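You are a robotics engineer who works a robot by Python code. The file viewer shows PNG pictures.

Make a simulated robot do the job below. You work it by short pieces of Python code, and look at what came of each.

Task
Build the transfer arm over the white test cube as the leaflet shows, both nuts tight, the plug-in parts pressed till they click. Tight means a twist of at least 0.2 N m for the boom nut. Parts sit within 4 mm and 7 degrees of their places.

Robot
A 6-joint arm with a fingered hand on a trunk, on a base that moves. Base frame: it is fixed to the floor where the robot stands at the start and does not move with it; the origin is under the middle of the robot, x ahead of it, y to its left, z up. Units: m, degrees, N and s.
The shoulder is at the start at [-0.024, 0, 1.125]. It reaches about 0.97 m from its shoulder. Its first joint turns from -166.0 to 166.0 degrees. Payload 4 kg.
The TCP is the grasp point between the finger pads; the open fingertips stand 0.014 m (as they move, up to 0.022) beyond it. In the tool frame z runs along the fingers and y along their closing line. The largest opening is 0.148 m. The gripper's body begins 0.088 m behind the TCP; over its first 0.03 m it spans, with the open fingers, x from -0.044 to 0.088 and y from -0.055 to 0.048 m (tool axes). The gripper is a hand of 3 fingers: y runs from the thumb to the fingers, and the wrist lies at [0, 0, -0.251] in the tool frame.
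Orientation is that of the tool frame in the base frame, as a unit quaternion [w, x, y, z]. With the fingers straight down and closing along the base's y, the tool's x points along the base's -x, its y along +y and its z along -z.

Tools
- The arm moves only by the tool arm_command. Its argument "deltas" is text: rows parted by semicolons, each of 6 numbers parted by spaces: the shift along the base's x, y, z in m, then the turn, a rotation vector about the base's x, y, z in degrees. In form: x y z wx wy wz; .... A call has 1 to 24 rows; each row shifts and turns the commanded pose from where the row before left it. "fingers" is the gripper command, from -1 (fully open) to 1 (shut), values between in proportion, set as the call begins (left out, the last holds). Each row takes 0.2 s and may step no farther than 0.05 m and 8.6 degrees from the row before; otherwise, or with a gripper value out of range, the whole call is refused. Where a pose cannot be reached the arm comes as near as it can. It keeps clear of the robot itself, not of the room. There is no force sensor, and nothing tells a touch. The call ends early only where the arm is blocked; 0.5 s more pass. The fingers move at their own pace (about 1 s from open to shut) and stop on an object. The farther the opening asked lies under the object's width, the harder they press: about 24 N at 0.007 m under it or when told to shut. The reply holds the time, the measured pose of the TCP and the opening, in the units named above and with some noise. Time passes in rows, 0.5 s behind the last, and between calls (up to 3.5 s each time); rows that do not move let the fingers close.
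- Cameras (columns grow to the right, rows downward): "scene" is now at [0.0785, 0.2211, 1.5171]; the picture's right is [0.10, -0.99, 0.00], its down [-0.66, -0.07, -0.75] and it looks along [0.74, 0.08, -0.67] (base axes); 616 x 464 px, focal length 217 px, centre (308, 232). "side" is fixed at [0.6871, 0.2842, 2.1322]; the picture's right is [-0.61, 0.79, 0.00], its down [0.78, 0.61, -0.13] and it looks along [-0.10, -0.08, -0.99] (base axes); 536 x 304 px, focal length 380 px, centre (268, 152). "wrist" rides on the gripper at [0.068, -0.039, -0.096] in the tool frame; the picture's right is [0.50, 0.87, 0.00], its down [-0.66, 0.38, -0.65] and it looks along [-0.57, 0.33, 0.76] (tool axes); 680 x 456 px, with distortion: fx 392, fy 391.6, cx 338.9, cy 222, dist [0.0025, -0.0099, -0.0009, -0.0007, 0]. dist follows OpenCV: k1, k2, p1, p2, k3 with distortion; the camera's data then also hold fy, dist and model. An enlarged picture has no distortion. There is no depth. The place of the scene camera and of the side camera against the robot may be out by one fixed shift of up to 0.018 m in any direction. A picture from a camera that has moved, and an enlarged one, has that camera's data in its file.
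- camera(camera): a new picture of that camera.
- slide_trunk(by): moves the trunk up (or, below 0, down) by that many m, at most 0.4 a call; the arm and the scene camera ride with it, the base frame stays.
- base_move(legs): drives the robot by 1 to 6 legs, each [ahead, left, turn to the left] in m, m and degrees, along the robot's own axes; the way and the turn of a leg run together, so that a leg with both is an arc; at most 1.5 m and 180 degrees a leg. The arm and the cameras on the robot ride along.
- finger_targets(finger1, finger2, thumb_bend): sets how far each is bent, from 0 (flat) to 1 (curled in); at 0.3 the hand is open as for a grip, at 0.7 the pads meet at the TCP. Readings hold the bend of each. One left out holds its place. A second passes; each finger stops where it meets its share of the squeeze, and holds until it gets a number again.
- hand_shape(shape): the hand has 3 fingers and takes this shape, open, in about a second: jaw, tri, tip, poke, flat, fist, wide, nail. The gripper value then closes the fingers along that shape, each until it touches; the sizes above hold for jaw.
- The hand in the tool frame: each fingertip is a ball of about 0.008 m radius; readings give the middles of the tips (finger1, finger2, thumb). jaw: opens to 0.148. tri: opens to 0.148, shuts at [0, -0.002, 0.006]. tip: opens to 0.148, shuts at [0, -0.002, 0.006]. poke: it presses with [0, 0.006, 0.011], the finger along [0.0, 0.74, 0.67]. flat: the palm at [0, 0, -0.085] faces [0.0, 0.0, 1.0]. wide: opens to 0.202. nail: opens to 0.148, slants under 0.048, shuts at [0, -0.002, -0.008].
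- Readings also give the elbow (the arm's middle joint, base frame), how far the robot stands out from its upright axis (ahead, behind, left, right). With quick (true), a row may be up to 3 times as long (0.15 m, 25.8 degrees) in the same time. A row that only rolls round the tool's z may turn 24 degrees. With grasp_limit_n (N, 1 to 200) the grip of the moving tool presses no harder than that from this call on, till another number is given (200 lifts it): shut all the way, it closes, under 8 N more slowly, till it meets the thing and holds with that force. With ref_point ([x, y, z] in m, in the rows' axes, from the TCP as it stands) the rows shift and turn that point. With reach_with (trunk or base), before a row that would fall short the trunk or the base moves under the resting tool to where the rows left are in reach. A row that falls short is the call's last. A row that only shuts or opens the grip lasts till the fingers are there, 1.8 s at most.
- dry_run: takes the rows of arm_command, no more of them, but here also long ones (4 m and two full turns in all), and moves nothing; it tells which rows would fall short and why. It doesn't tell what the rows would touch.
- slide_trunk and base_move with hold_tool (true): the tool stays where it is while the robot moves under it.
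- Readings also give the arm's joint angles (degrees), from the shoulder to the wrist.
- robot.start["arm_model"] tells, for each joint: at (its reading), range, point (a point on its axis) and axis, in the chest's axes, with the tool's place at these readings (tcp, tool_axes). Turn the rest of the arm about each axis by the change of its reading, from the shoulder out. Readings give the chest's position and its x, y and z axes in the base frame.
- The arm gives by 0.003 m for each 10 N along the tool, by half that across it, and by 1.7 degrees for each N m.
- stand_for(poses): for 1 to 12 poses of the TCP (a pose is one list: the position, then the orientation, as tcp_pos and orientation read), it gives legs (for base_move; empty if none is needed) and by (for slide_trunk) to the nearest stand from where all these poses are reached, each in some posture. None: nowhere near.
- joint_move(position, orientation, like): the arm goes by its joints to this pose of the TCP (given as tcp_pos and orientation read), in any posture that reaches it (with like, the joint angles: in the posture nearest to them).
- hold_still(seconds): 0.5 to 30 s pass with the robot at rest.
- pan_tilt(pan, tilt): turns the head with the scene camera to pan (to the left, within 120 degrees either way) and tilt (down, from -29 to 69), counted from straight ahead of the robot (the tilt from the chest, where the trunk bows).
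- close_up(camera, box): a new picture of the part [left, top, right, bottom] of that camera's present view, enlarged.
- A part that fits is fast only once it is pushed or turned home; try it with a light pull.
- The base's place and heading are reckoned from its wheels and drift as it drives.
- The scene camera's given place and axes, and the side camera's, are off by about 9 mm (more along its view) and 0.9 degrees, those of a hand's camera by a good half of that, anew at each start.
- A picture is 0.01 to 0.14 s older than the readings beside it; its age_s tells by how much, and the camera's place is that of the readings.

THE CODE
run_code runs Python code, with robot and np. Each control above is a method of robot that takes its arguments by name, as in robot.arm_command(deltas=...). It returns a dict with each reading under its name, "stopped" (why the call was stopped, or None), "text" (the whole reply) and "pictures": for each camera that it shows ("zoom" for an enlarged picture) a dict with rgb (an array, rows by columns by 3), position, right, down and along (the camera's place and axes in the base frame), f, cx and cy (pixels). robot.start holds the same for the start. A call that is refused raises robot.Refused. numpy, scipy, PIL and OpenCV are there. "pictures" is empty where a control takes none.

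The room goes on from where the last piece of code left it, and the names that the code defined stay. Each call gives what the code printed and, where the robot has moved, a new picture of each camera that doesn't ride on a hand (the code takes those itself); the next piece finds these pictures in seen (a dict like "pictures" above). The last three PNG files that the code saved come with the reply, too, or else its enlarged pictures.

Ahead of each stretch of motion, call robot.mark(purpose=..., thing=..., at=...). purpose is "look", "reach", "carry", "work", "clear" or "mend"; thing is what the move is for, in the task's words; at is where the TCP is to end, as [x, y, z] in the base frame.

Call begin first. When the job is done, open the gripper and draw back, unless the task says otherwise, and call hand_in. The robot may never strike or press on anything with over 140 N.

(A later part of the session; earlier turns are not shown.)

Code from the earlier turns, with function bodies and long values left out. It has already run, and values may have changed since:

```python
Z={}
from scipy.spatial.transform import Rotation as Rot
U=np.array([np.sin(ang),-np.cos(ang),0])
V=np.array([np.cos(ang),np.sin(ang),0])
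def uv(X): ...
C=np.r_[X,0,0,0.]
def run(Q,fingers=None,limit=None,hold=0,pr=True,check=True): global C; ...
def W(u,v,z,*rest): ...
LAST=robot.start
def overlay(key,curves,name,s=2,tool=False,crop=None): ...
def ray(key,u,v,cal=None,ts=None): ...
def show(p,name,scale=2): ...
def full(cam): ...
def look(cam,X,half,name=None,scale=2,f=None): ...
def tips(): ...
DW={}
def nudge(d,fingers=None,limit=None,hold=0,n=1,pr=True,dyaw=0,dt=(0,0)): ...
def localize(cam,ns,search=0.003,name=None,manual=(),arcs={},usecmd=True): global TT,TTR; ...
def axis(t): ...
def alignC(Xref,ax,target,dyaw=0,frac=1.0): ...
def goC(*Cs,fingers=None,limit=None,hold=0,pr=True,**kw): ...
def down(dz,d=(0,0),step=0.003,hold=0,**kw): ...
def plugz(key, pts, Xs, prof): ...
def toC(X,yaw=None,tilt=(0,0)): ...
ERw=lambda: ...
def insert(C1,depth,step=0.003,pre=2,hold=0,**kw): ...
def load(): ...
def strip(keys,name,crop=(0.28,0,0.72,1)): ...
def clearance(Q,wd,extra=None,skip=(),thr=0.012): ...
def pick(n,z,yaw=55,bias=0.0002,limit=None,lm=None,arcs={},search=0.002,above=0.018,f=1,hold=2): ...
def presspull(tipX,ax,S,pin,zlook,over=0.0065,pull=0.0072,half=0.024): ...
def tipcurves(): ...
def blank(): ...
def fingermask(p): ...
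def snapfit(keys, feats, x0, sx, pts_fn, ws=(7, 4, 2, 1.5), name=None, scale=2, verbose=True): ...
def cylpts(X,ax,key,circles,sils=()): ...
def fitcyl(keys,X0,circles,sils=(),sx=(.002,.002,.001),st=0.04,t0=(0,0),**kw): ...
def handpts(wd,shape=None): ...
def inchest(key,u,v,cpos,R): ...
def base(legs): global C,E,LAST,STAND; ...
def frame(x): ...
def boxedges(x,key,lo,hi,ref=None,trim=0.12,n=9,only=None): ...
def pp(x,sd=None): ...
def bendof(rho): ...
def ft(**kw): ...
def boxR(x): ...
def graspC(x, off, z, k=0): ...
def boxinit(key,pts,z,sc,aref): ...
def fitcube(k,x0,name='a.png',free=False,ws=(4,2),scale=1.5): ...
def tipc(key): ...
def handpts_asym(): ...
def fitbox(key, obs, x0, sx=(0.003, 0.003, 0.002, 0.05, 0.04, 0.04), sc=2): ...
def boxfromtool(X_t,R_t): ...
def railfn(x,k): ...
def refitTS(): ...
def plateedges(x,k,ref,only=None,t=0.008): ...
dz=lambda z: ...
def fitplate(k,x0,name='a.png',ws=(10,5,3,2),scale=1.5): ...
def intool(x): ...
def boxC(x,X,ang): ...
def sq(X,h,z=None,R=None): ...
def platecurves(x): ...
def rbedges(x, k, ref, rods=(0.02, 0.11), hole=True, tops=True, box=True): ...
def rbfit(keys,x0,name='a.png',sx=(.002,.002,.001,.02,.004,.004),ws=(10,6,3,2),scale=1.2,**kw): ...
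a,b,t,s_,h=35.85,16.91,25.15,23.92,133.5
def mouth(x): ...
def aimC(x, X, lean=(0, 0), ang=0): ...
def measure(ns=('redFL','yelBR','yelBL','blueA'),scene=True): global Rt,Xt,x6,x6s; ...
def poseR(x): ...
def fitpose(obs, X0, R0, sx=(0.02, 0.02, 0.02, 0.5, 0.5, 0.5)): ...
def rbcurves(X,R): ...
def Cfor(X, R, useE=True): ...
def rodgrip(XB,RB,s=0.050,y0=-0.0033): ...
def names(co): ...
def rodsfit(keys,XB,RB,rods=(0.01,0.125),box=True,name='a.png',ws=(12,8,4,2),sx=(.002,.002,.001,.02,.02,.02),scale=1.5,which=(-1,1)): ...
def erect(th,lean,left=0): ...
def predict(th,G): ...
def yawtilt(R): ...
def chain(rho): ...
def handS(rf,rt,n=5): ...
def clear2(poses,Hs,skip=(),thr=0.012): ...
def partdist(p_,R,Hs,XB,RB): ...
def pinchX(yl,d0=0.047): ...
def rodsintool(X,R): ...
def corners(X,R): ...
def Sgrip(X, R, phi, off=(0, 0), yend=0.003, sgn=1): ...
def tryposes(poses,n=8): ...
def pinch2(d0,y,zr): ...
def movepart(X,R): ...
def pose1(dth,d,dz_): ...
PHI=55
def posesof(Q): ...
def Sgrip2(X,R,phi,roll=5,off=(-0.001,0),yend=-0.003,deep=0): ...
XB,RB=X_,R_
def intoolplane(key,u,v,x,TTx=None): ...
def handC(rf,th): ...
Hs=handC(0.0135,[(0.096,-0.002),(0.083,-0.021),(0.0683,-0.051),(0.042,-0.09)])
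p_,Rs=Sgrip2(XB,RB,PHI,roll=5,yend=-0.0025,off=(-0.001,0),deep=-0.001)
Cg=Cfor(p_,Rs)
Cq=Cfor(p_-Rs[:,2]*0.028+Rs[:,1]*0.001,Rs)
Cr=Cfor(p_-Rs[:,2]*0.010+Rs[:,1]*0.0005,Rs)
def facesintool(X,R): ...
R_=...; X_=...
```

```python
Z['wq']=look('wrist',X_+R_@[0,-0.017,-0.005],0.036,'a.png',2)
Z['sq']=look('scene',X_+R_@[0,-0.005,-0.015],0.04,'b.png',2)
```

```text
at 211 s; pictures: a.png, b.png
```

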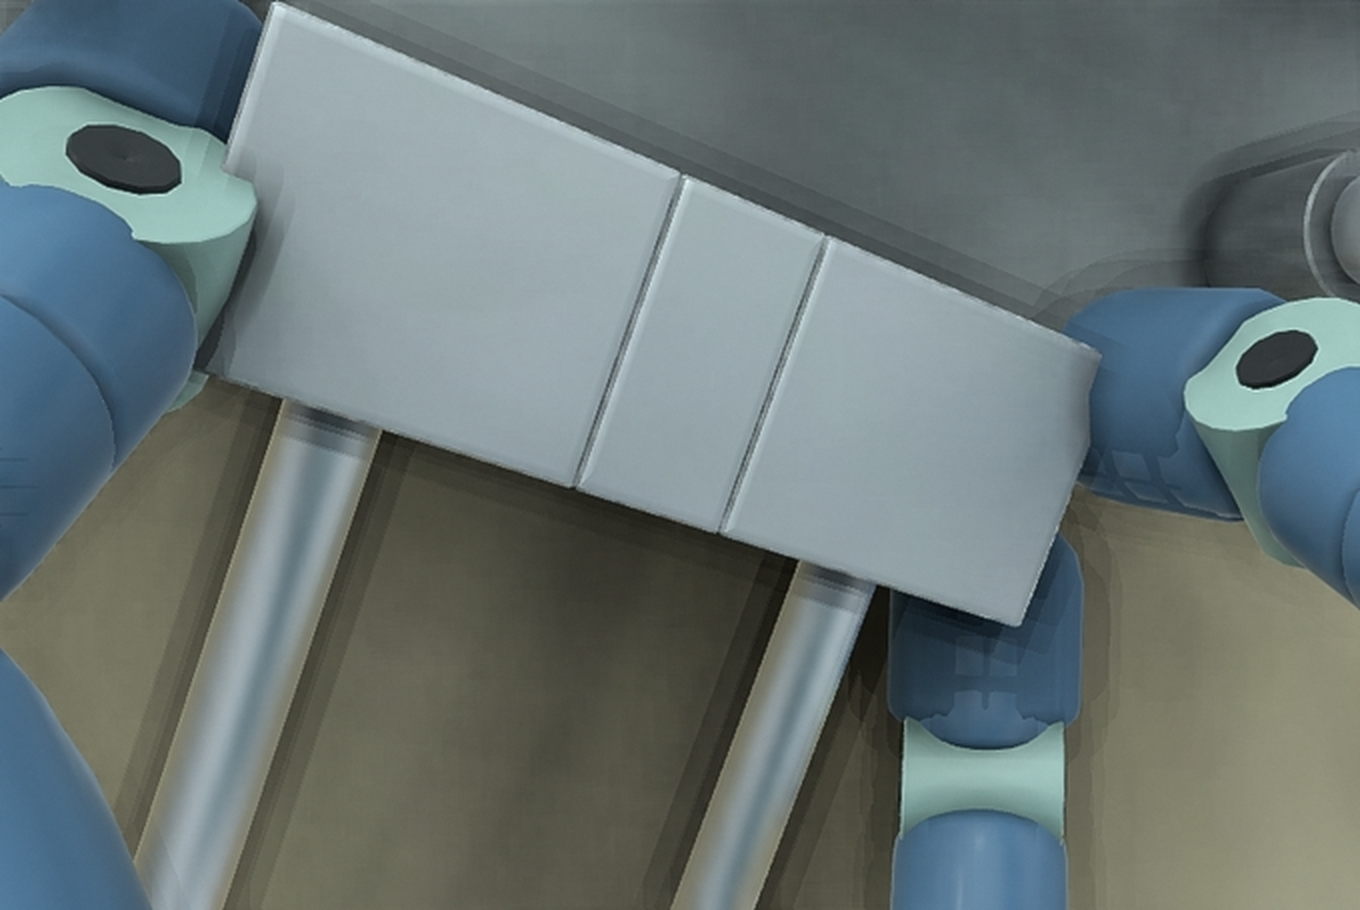

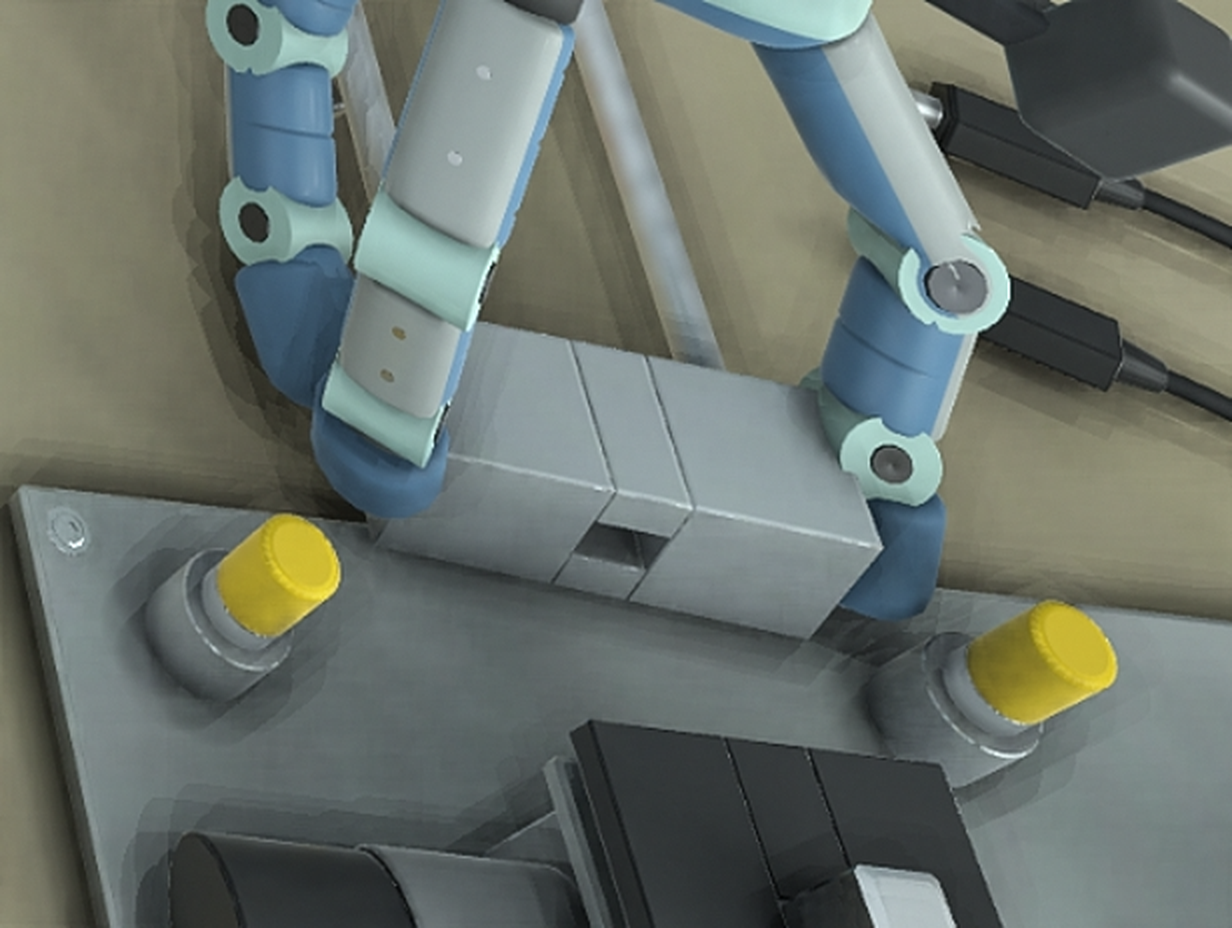

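```python
HH=6.27
obs=[('wq',273,1,2,(a,-b,-t)),('wq',1103,353,2,(-a,-b,-t)),('wq',1018,628,2,(-a,-b,0)),('wq',683,175,2,(HH,-b,-t)),('wq',827,236,2,(-HH,-b,-t)),('wq',576,488,2,(HH,-b,0)),('wq',721,533,2,(-HH,-b,0)),
     ('wq',265,600,2,(s_,0,0),(s_,0,100)),('wq',782,750,2,(-s_,0,0),(-s_,0,100)),
     ('sq',881,548,2,(a,-b,-t)),('sq',808,638,2,(a,b,-t)),('sq',374,543,2,(-a,b,-t)),('sq',613,491,2,(-HH,-b,-t)),('sq',692,509,2,(HH,-b,-t)),('sq',571,340,2,(-HH,-b,0)),('sq',648,355,2,(HH,-b,0))]
X_,R_=fitpose(obs,X_,R_); facesintool(X_,R_); corners(X_,R_)
def closefit(keys,XB,RB,name='b.png',ws=(10,6,3,2),sx=(.002,.002,.002,.03,.03,.03),scale=1.3,rods=(0.012,0.06)):
    def pts(x,k):
        R=Rot.from_rotvec(x[3:]).as_matrix()@RB; X=XB+x[:3]; L=[]
        for s in (-1,1): L+=cylpts(X+R[:,0]*s*0.02392,R[:,2],k,[],[(rods[0],rods[1],0.004)])
        for p0,p1,n in [((-30,-b,0),(30,-b,0),14),((-32,-b,-t),(32,-b,-t),14),((a,-b,-t+1),(a,-b,-16),6),((-a,-b,-9),(-a,-b,-1),6),((-a,-b,-t+1),(-a,-b,-t+4),3),((HH,-b,-2),(HH,-b,-23),6),((-HH,-b,-2),(-HH,-b,-23),6)]:
            L.append(X+np.linspace(p0,p1,n)*1e-3@R.T)
        return L
    x,sd=snapfit(keys,None,np.zeros(6),sx,pts,ws=ws,name=name,scale=scale)
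    X=XB+x[:3]; R=Rot.from_rotvec(x[3:]).as_matrix()@RB
    print(' top uvz',uv(X),'long',np.round(uv(R[:,0]),3),'rods',np.round(uv(R[:,2]),3),'sd',np.round(sd[:3]*1e3,2),np.round(np.degrees(sd[3:]),2),'in tool',np.round(TTR.T@(X-TT)*1e3,2))
    return X,R
Z['wz']=full('wrist'); X_,R_=closefit(['wz','wq'],X_,R_,ws=(5,3,2),scale=1); facesintool(X_,R_)
XB,RB=X_,R_; XBt=TTR.T@(XB-TT); RBt=TTR.T@RB
```

```text
resid [ 0.3  0.2  5.3  4.4  0.8 -2.2 -1.3  0.4 -1.3  0.7 -0.4 -2.1  0.5 -1.6 -1.9  4.5  0.3 -0.1  0.6 -2.9 -0.5 -2.2 -0.2  0.3  0.  -0.2  0.1 -0.2 -0.2  0. ]
tips in block [[-42.2, -9.9, -22.5], [-42.4, 3.4, -1.5], [39.3, 4.8, -18.1]] wrist dir [ 0.137 -0.808  0.573]
[[-0.154, 0.4557, 0.8065], [-0.1571, 0.4308, 0.8088], [-0.1587, 0.4341, 0.8424]] tip [-0.1268  0.5879  0.812 ]
[[-0.0829, 0.4474, 0.8108], [-0.086, 0.4225, 0.8131], [-0.0876, 0.4258, 0.8467]] tip [-0.0794  0.5823  0.8149]
 snap n [75, 64] median px 0.38
 top uvz [-0.1196  0.4521  0.8274] long [ 0.993 -0.113  0.047] rods [ 0.12   0.977 -0.179] sd [0.26 0.09 0.46] [0.4  1.11 0.23] in tool [ -9.83 -28.24  -3.66]
tips in block [[-42.4, -5.7, -21.6], [-42.4, 5.7, 0.5], [39.4, 7.5, -16.4]] wrist dir [ 0.129 -0.858  0.498]
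at 211 s; pictures: b.png
```

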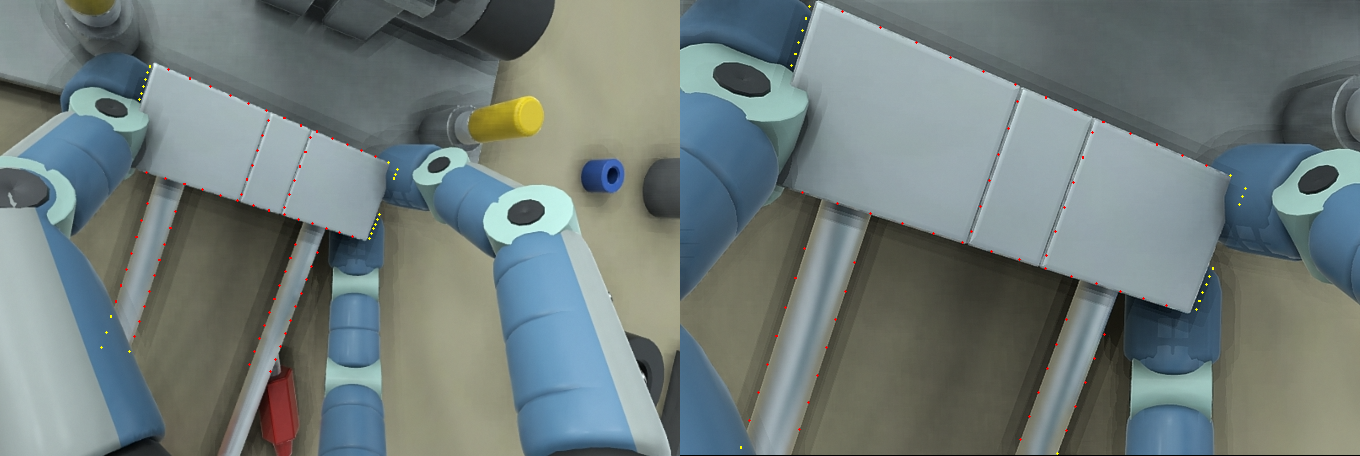

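```python
import inspect
fw=full('wrist'); show(fw,'w.png',2)
k=look('scene',W(-0.125,0.47,0.83),0.09,'s.png',2)
k2=look('side',W(-0.125,0.47,0.83),0.12,'d.png',2)
print(k,k2)
```

```text
{'position': array([0.0379, 0.5105, 1.4646]), 'right': array([ 0.443 , -0.8965,  0.    ]), 'down': array([-0.5975, -0.2952, -0.7456]), 'along': array([ 0.6684,  0.3303, -0.6664]), 'f': 1465.2, 'cx': -592.0, 'cy': -637.3, 'age_s': 0.018, 'rgb': array([[[148, 145, 124],
        [146, 145, 123],
        [144, 143, 121],
        ...,
        [148, 147, 121],
        [147, 147, 121],
        [147, 146, 121]],

       [[147, 145, 124],
        [146, 145, 123],
        [145, 144, 122],
        ...,
        [147, 147, 121],
        [147, 147, 121],
        [147, 147, 121]],

       [[146, 144, 123],
        [145, 144, 122],
        [144, 144, 121],
        ...,
        [147, 147, 122],
        [146, 146, 120],
        [146, 146, 119]],

       ...,

       [[144, 146, 120],
        [144, 145, 120],
        [144, 144, 120],
        ...,
        [121, 132, 132],
        [121, 131, 131],
        [122, 131, 132]],

       [[143, 145, 119],
        [146, 148, 122],
        [145, 146, 121],
        ...,
        [122, 133, 133],
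        [121, 131, 131],
        [120, 131, 131]],

       [[145, 147, 120],
        [145, 146, 120],
        [145, 145, 119],
        ...,
        [123, 133, 133],
        [122, 132, 132],
        [117, 128, 128]]], shape=(464, 616, 3), dtype=uint8), 'cam': 'scene', 'stand': 2, 'stop': 't210.7'} {'position': array([0.6871, 0.2842, 2.1322]), 'right': array([-0.6136,  0.7896,  0.    ]), 'down': array([ 0.7834,  0.6087, -0.1256]), 'along': array([-0.0992, -0.0771, -0.9921]), 'f': 1681.9, 'cx': 24.0, 'cy': 232.2, 'age_s': 0.022, 'rgb': array([[[160, 146, 116],
        [158, 144, 115],
        [160, 146, 117],
        ...,
        [ 39,  36,  32],
        [ 38,  35,  30],
        [ 36,  34,  30]],

       [[157, 142, 113],
        [159, 144, 116],
        [158, 144, 115],
        ...,
        [ 40,  37,  33],
        [ 39,  36,  32],
        [ 37,  35,  30]],

       [[158, 143, 115],
        [160, 145, 116],
        [158, 143, 115],
        ...,
        [ 41,  38,  33],
        [ 41,  38,  33],
        [ 40,  37,  33]],

       ...,

       [[144, 129, 104],
        [144, 129, 103],
        [144, 129, 103],
        ...,
        [137, 124, 100],
        [137, 123,  99],
        [138, 125, 100]],

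       [[144, 129, 104],
        [144, 129, 103],
        [144, 129, 103],
        ...,
        [137, 124, 100],
        [138, 125, 100],
        [139, 125, 100]],

       [[144, 130, 104],
        [144, 129, 104],
        [145, 129, 104],
        ...,
        [137, 124, 100],
        [138, 124, 100],
        [140, 127, 101]]], shape=(304, 536, 3), dtype=uint8), 'cam': 'side', 'stand': 2, 'stop': 't210.7'}
at 211 s; pictures: w.png, s.png, d.png
```

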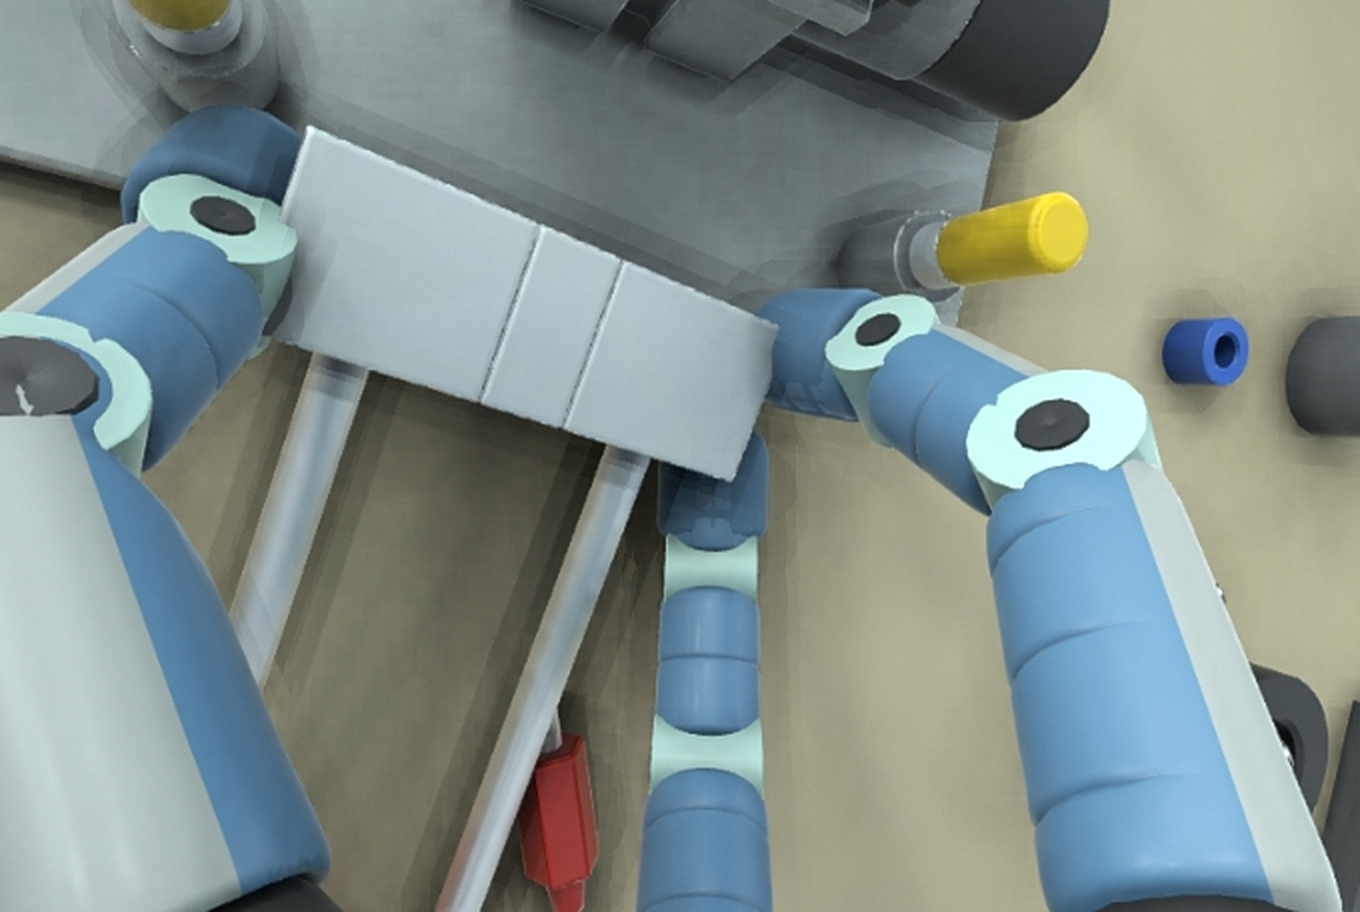

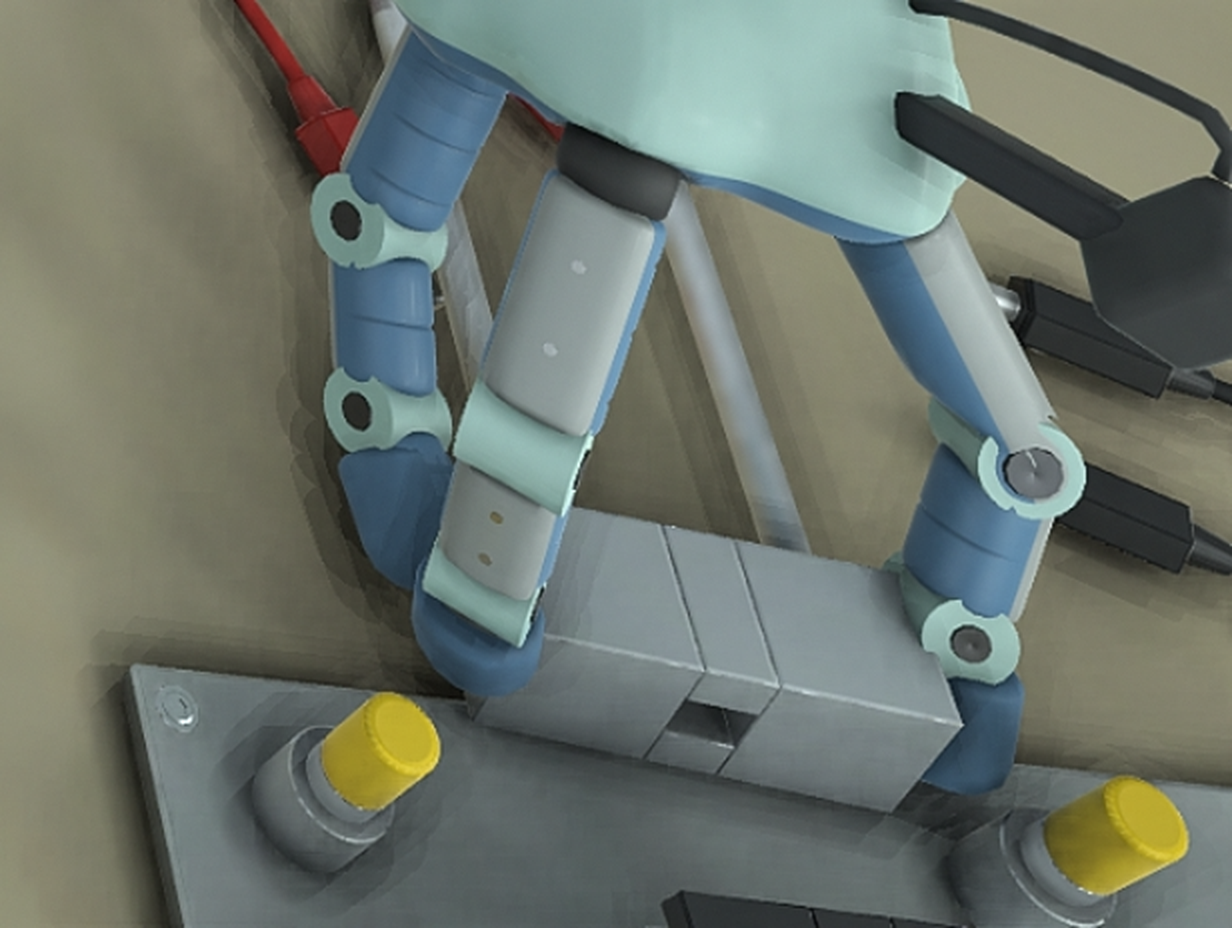

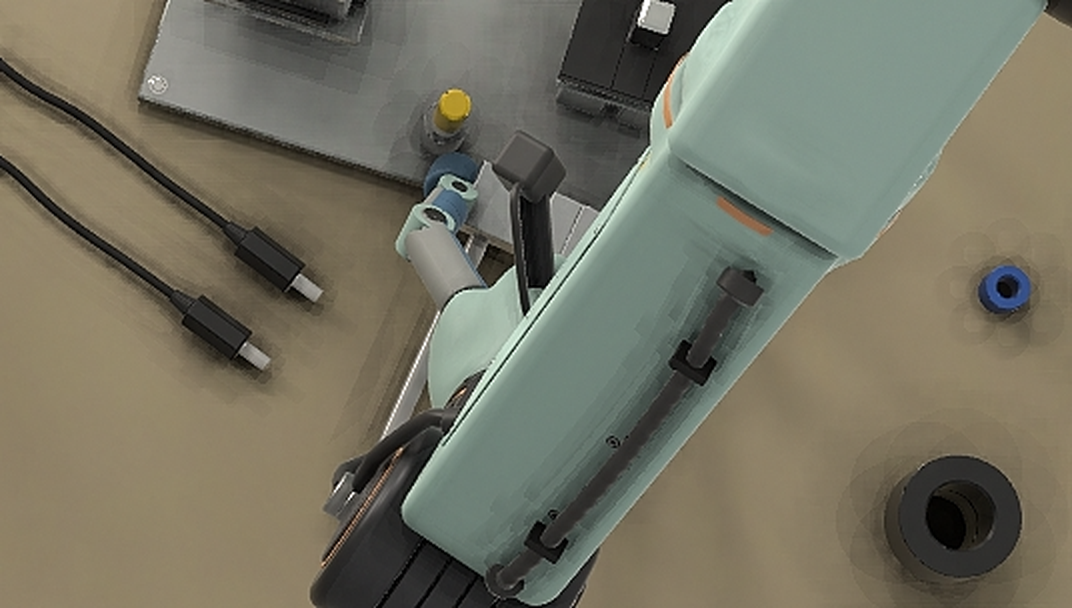

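```python
localize('wrist',[])
Z['gw']=full('wrist'); Z['gs']=look('scene',W(-0.125,0.47,0.83),0.09)
overlay('gw',rbcurves(XB,RB),'a.png',2); overlay('gs',rbcurves(XB,RB),'b.png',2)
print(DW.keys().__len__(), [k for k in DW if isinstance(k,tuple)][-3:])
```

```text
resid [ 0. -0.  0.  0.  0.  0.]
 true tcp uvz [-0.149   0.4482  0.8322] yaw 9.88 tilt [-4.26 40.33] true-cmd [ 3.01 -3.23  0.56]
94 [('scene', 't14.5'), ('scene', 't92.0'), ('scene', 't107.8')]
at 211 s; pictures: a.png, b.png
```

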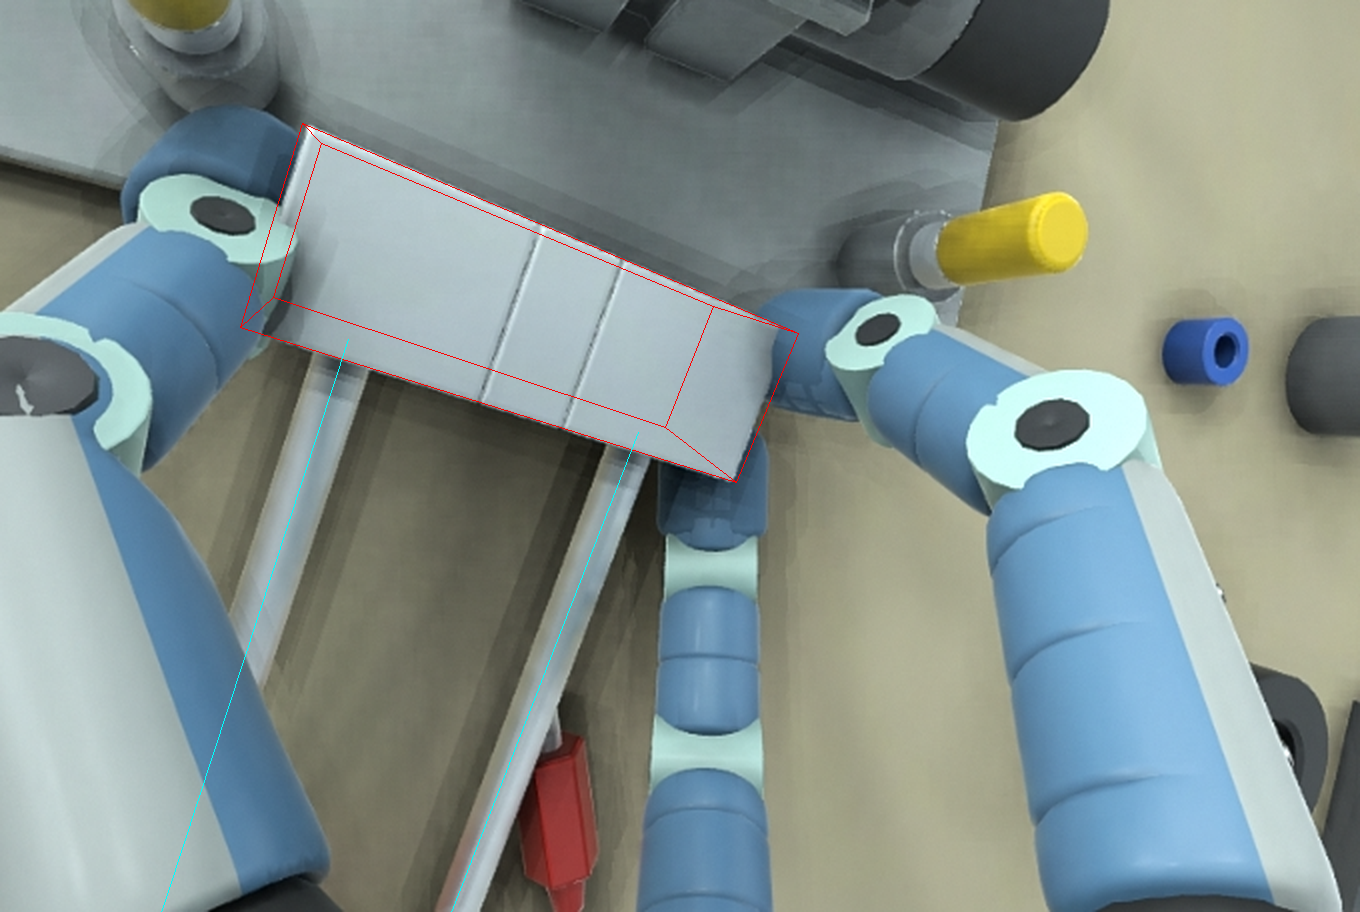

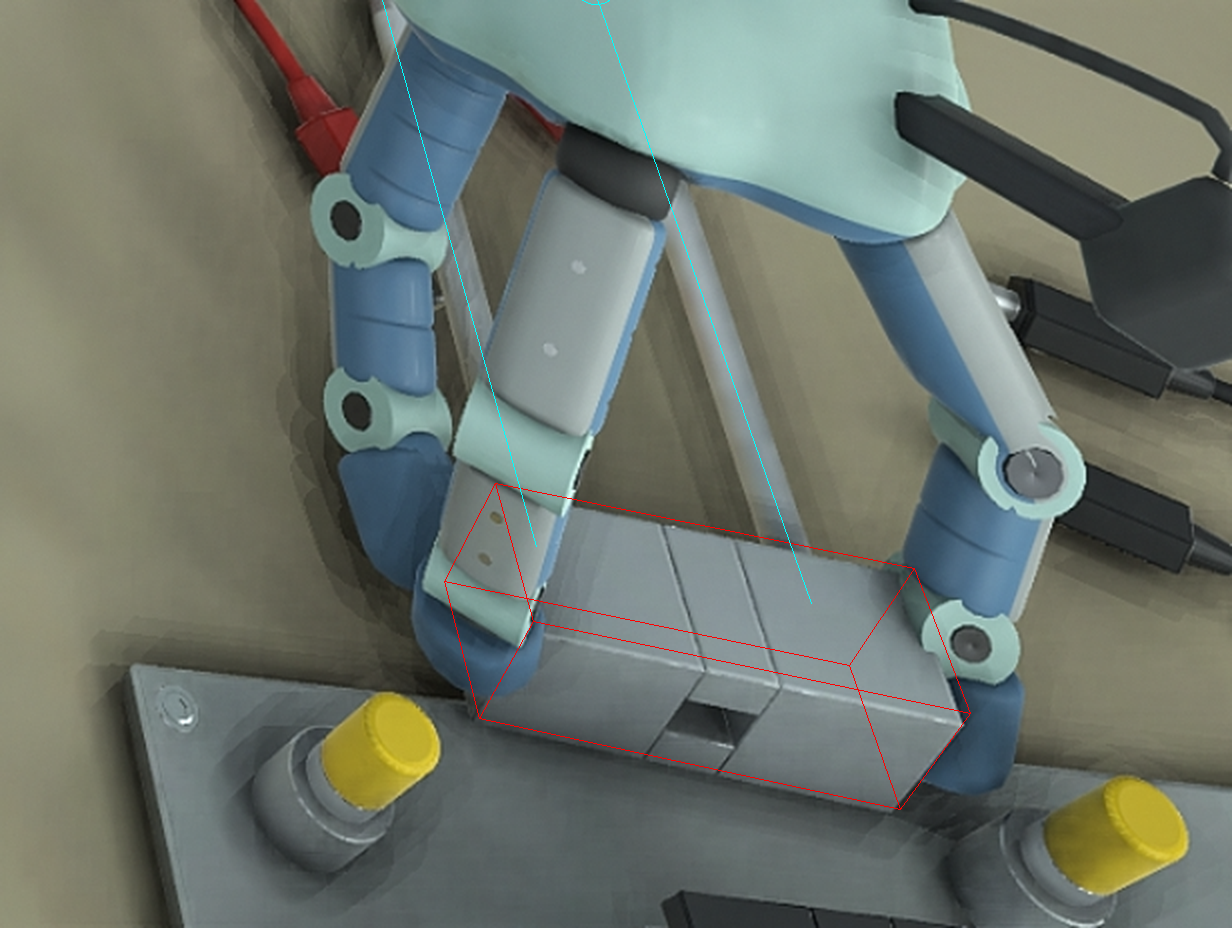

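```python
obs=[('gs',961,722,2,(a,-b,-t)),('gs',893,810,2,(a,b,-t)),('gs',779,687,2,(HH,-b,-t)),('gs',703,670,2,(-HH,-b,-t)),('gs',738,544,2,(HH,-b,0)),('gs',663,526,2,(-HH,-b,0)),('gs',720,771,2,(HH,b,-t)),('gs',649,757,2,(-HH,b,-t)),
('gw',310,127,2,(a,-b,-t)),('gw',543,227,2,(HH,-b,-t)),('gw',623,262,2,(-HH,-b,-t)),('gw',483,402,2,(HH,-b,0)),('gw',565,427,2,(-HH,-b,0)),('gw',733,480,2,(-a,-b,0))]
X1,R1=fitpose(obs,XB,RB); print(uv(X1),uv(R1[:,0]),uv(R1[:,2]))
X2,R2=rodsfit(['gw','gs'],X1,R1,rods=(0.012,0.1),name='c.png',ws=(8,4,2),scale=1)
facesintool(X1,R1); facesintool(X2,R2); rodsintool(X2,R2)
overlay('gw',rbcurves(X2,R2),'a.png',2); overlay('gs',rbcurves(X2,R2),'b.png',2)
```

```text
resid [ 0.4 -0.4  0.5 -1.1  0.1 -1.1 -0.2 -0.5 -1.  -1.7 -0.9 -0.5 -1.1  0.  -2.  -0.2  0.4  0.  -0.4 -0.3  0.9 -0.2 -1.  -1.  -0.2 -0.2 -0.3 -0.5]
[-0.1196  0.4526  0.8254] [ 0.9911 -0.1145  0.0678] [ 0.1223  0.9844 -0.1263]
 snap n [74, 82] median px 0.24
 top uvz [-0.1196  0.4521  0.825 ] long [ 0.993 -0.112  0.048] rods [ 0.118  0.984 -0.137] elev -7.9 sd [0.11 0.1  0.18] [0.28 0.19 0.12]
tips in block [[-42.0, -9.6, -22.2], [-42.3, 2.9, -0.8], [39.5, 5.6, -17.4]] wrist dir [ 0.144 -0.827  0.543]
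tips in block [[-42.2, -9.0, -21.6], [-42.2, 3.3, -0.0], [39.5, 4.5, -17.1]] wrist dir [ 0.13  -0.835  0.534]
-1 [[18.0, -7.3, 19.7], [0.0, -5.6, 8.3], [-18.0, -3.9, -3.1]] d0 -13.2
1 [[18.0, -54.8, 13.8], [0.0, -53.1, 2.4], [-18.0, -51.4, -9.0]] d0 -13.8
phi 57.7 tips [[12.2, 12.8, 7.7], [-12.6, 13.2, 6.4], [0.1, -69.3, 5.9]]
at 211 s; pictures: c.png, a.png, b.png
```

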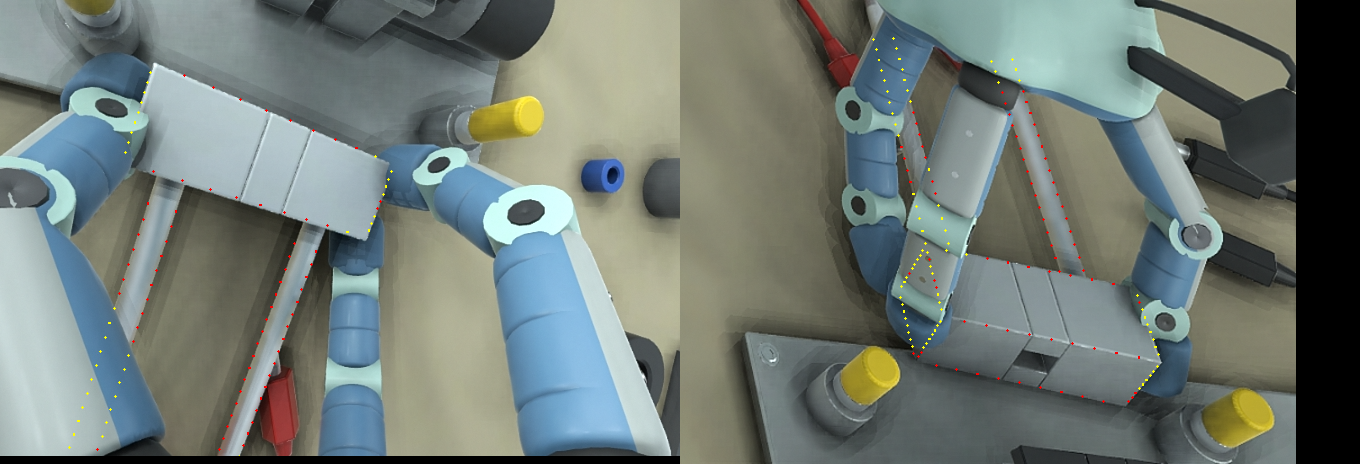

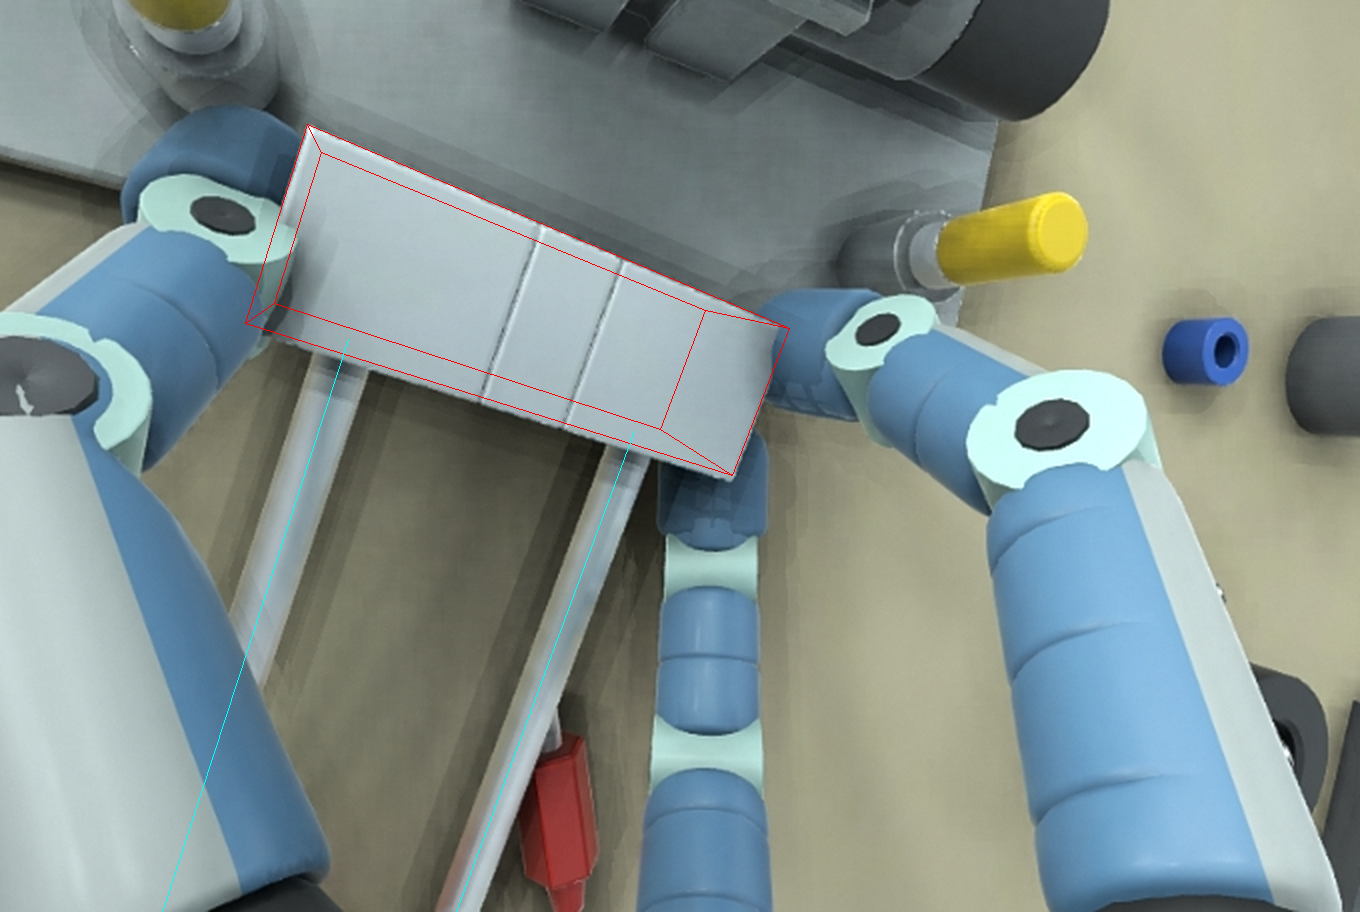

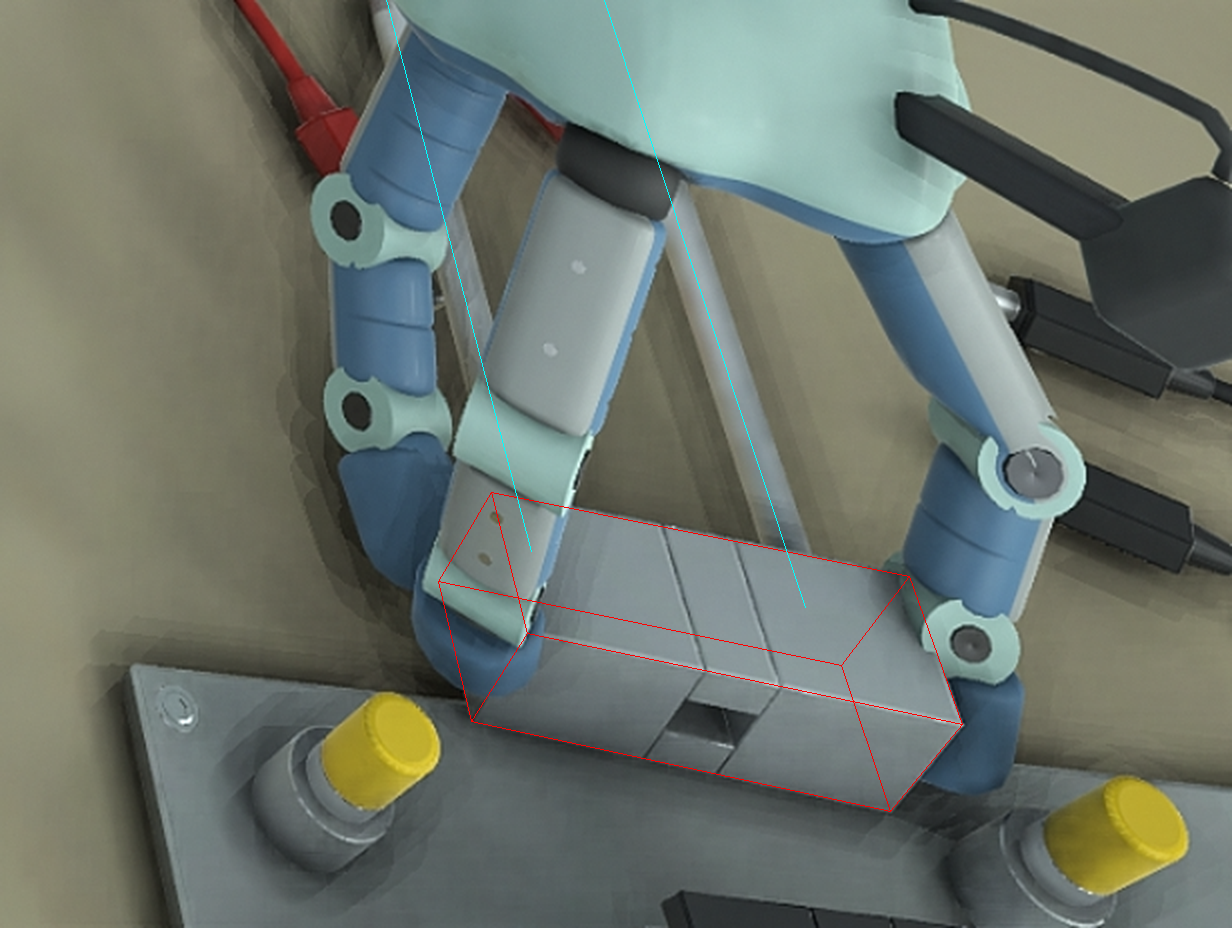

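```python
XB,RB=X2,R2; XBt=TTR.T@(XB-TT); RBt=TTR.T@RB; XBt0,RBt0=XBt.copy(),RBt.copy()
c1=movepart(XB+[0,0,0.022]+0.002*V, Rot.from_rotvec(U*np.radians(4)).as_matrix()@RB)
print(c1,C)
robot.mark(purpose='carry',thing='rod block',at=[float(x) for x in c1[:3]])
goC(c1,step=0.009); tips()
localize('wrist',[])
Z['gw']=full('wrist'); Z['gs']=look('scene',W(-0.125,0.47,0.85),0.09)
Xp,Rp=TT+TTR@XBt,TTR@RBt
X2,R2=rodsfit(['gw','gs'],Xp,Rp,rods=(0.012,0.1),name='c.png',ws=(8,4,2),scale=1)
facesintool(X2,R2); rodsintool(X2,R2)
overlay('gw',rbcurves(Xp,Rp),'a.png',2); overlay('gs',rbcurves(Xp,Rp),'b.png',2)
```

```text
[ 0.3661  0.3035  0.8534 10.0165 -2.9558 36.8311] [ 0.3647  0.303   0.8316  9.6455 -4.1917 40.5928]
t=212.0 tcp [0.3674 0.3006 0.8554] err mm [ 1.29 -2.9   2.02] yaw 9.97 (10.02) tilt [-2.5 37.1] w 0.0683 stop None
tips r [12.  15.7 74.8] z [4.9 6.3 2.3] centre [ -2.08 -32.89] R-8 33.99 bend [0.68, 0.66, 0.42]
 resid [ 0. -0. -0.  0.  0.  0.]
 true tcp uvz [-0.1497  0.4489  0.8545] yaw 10.25 tilt [-2.69 37.08] true-cmd [ 2.03 -2.88  1.19]
 snap n [55, 69] median px 0.58
 top uvz [-0.1204  0.4538  0.8491] long [ 0.994 -0.111  0.012] rods [ 0.111  0.986 -0.121] elev -6.9 sd [0.23 0.17 0.35] [0.33 0.26 0.18]
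tips in block [[-36.8, -5.9, -18.7], [-36.2, 7.0, 0.8], [45.5, 3.4, -16.7]] wrist dir [ 0.117 -0.861  0.494]
-1 [[18.0, -6.9, 15.2], [0.0, -5.2, 5.0], [-18.0, -3.4, -5.3]] d0 -11.7
1 [[18.0, -54.6, 10.5], [0.0, -52.8, 0.2], [-18.0, -51.1, -10.1]] d0 -13.3
phi 60.4 tips [[9.4, 7.5, 4.9], [-13.9, 7.4, 6.3], [0.6, -74.8, 2.3]]
at 212 s; pictures: scene, side, c.png, a.png, b.png
```

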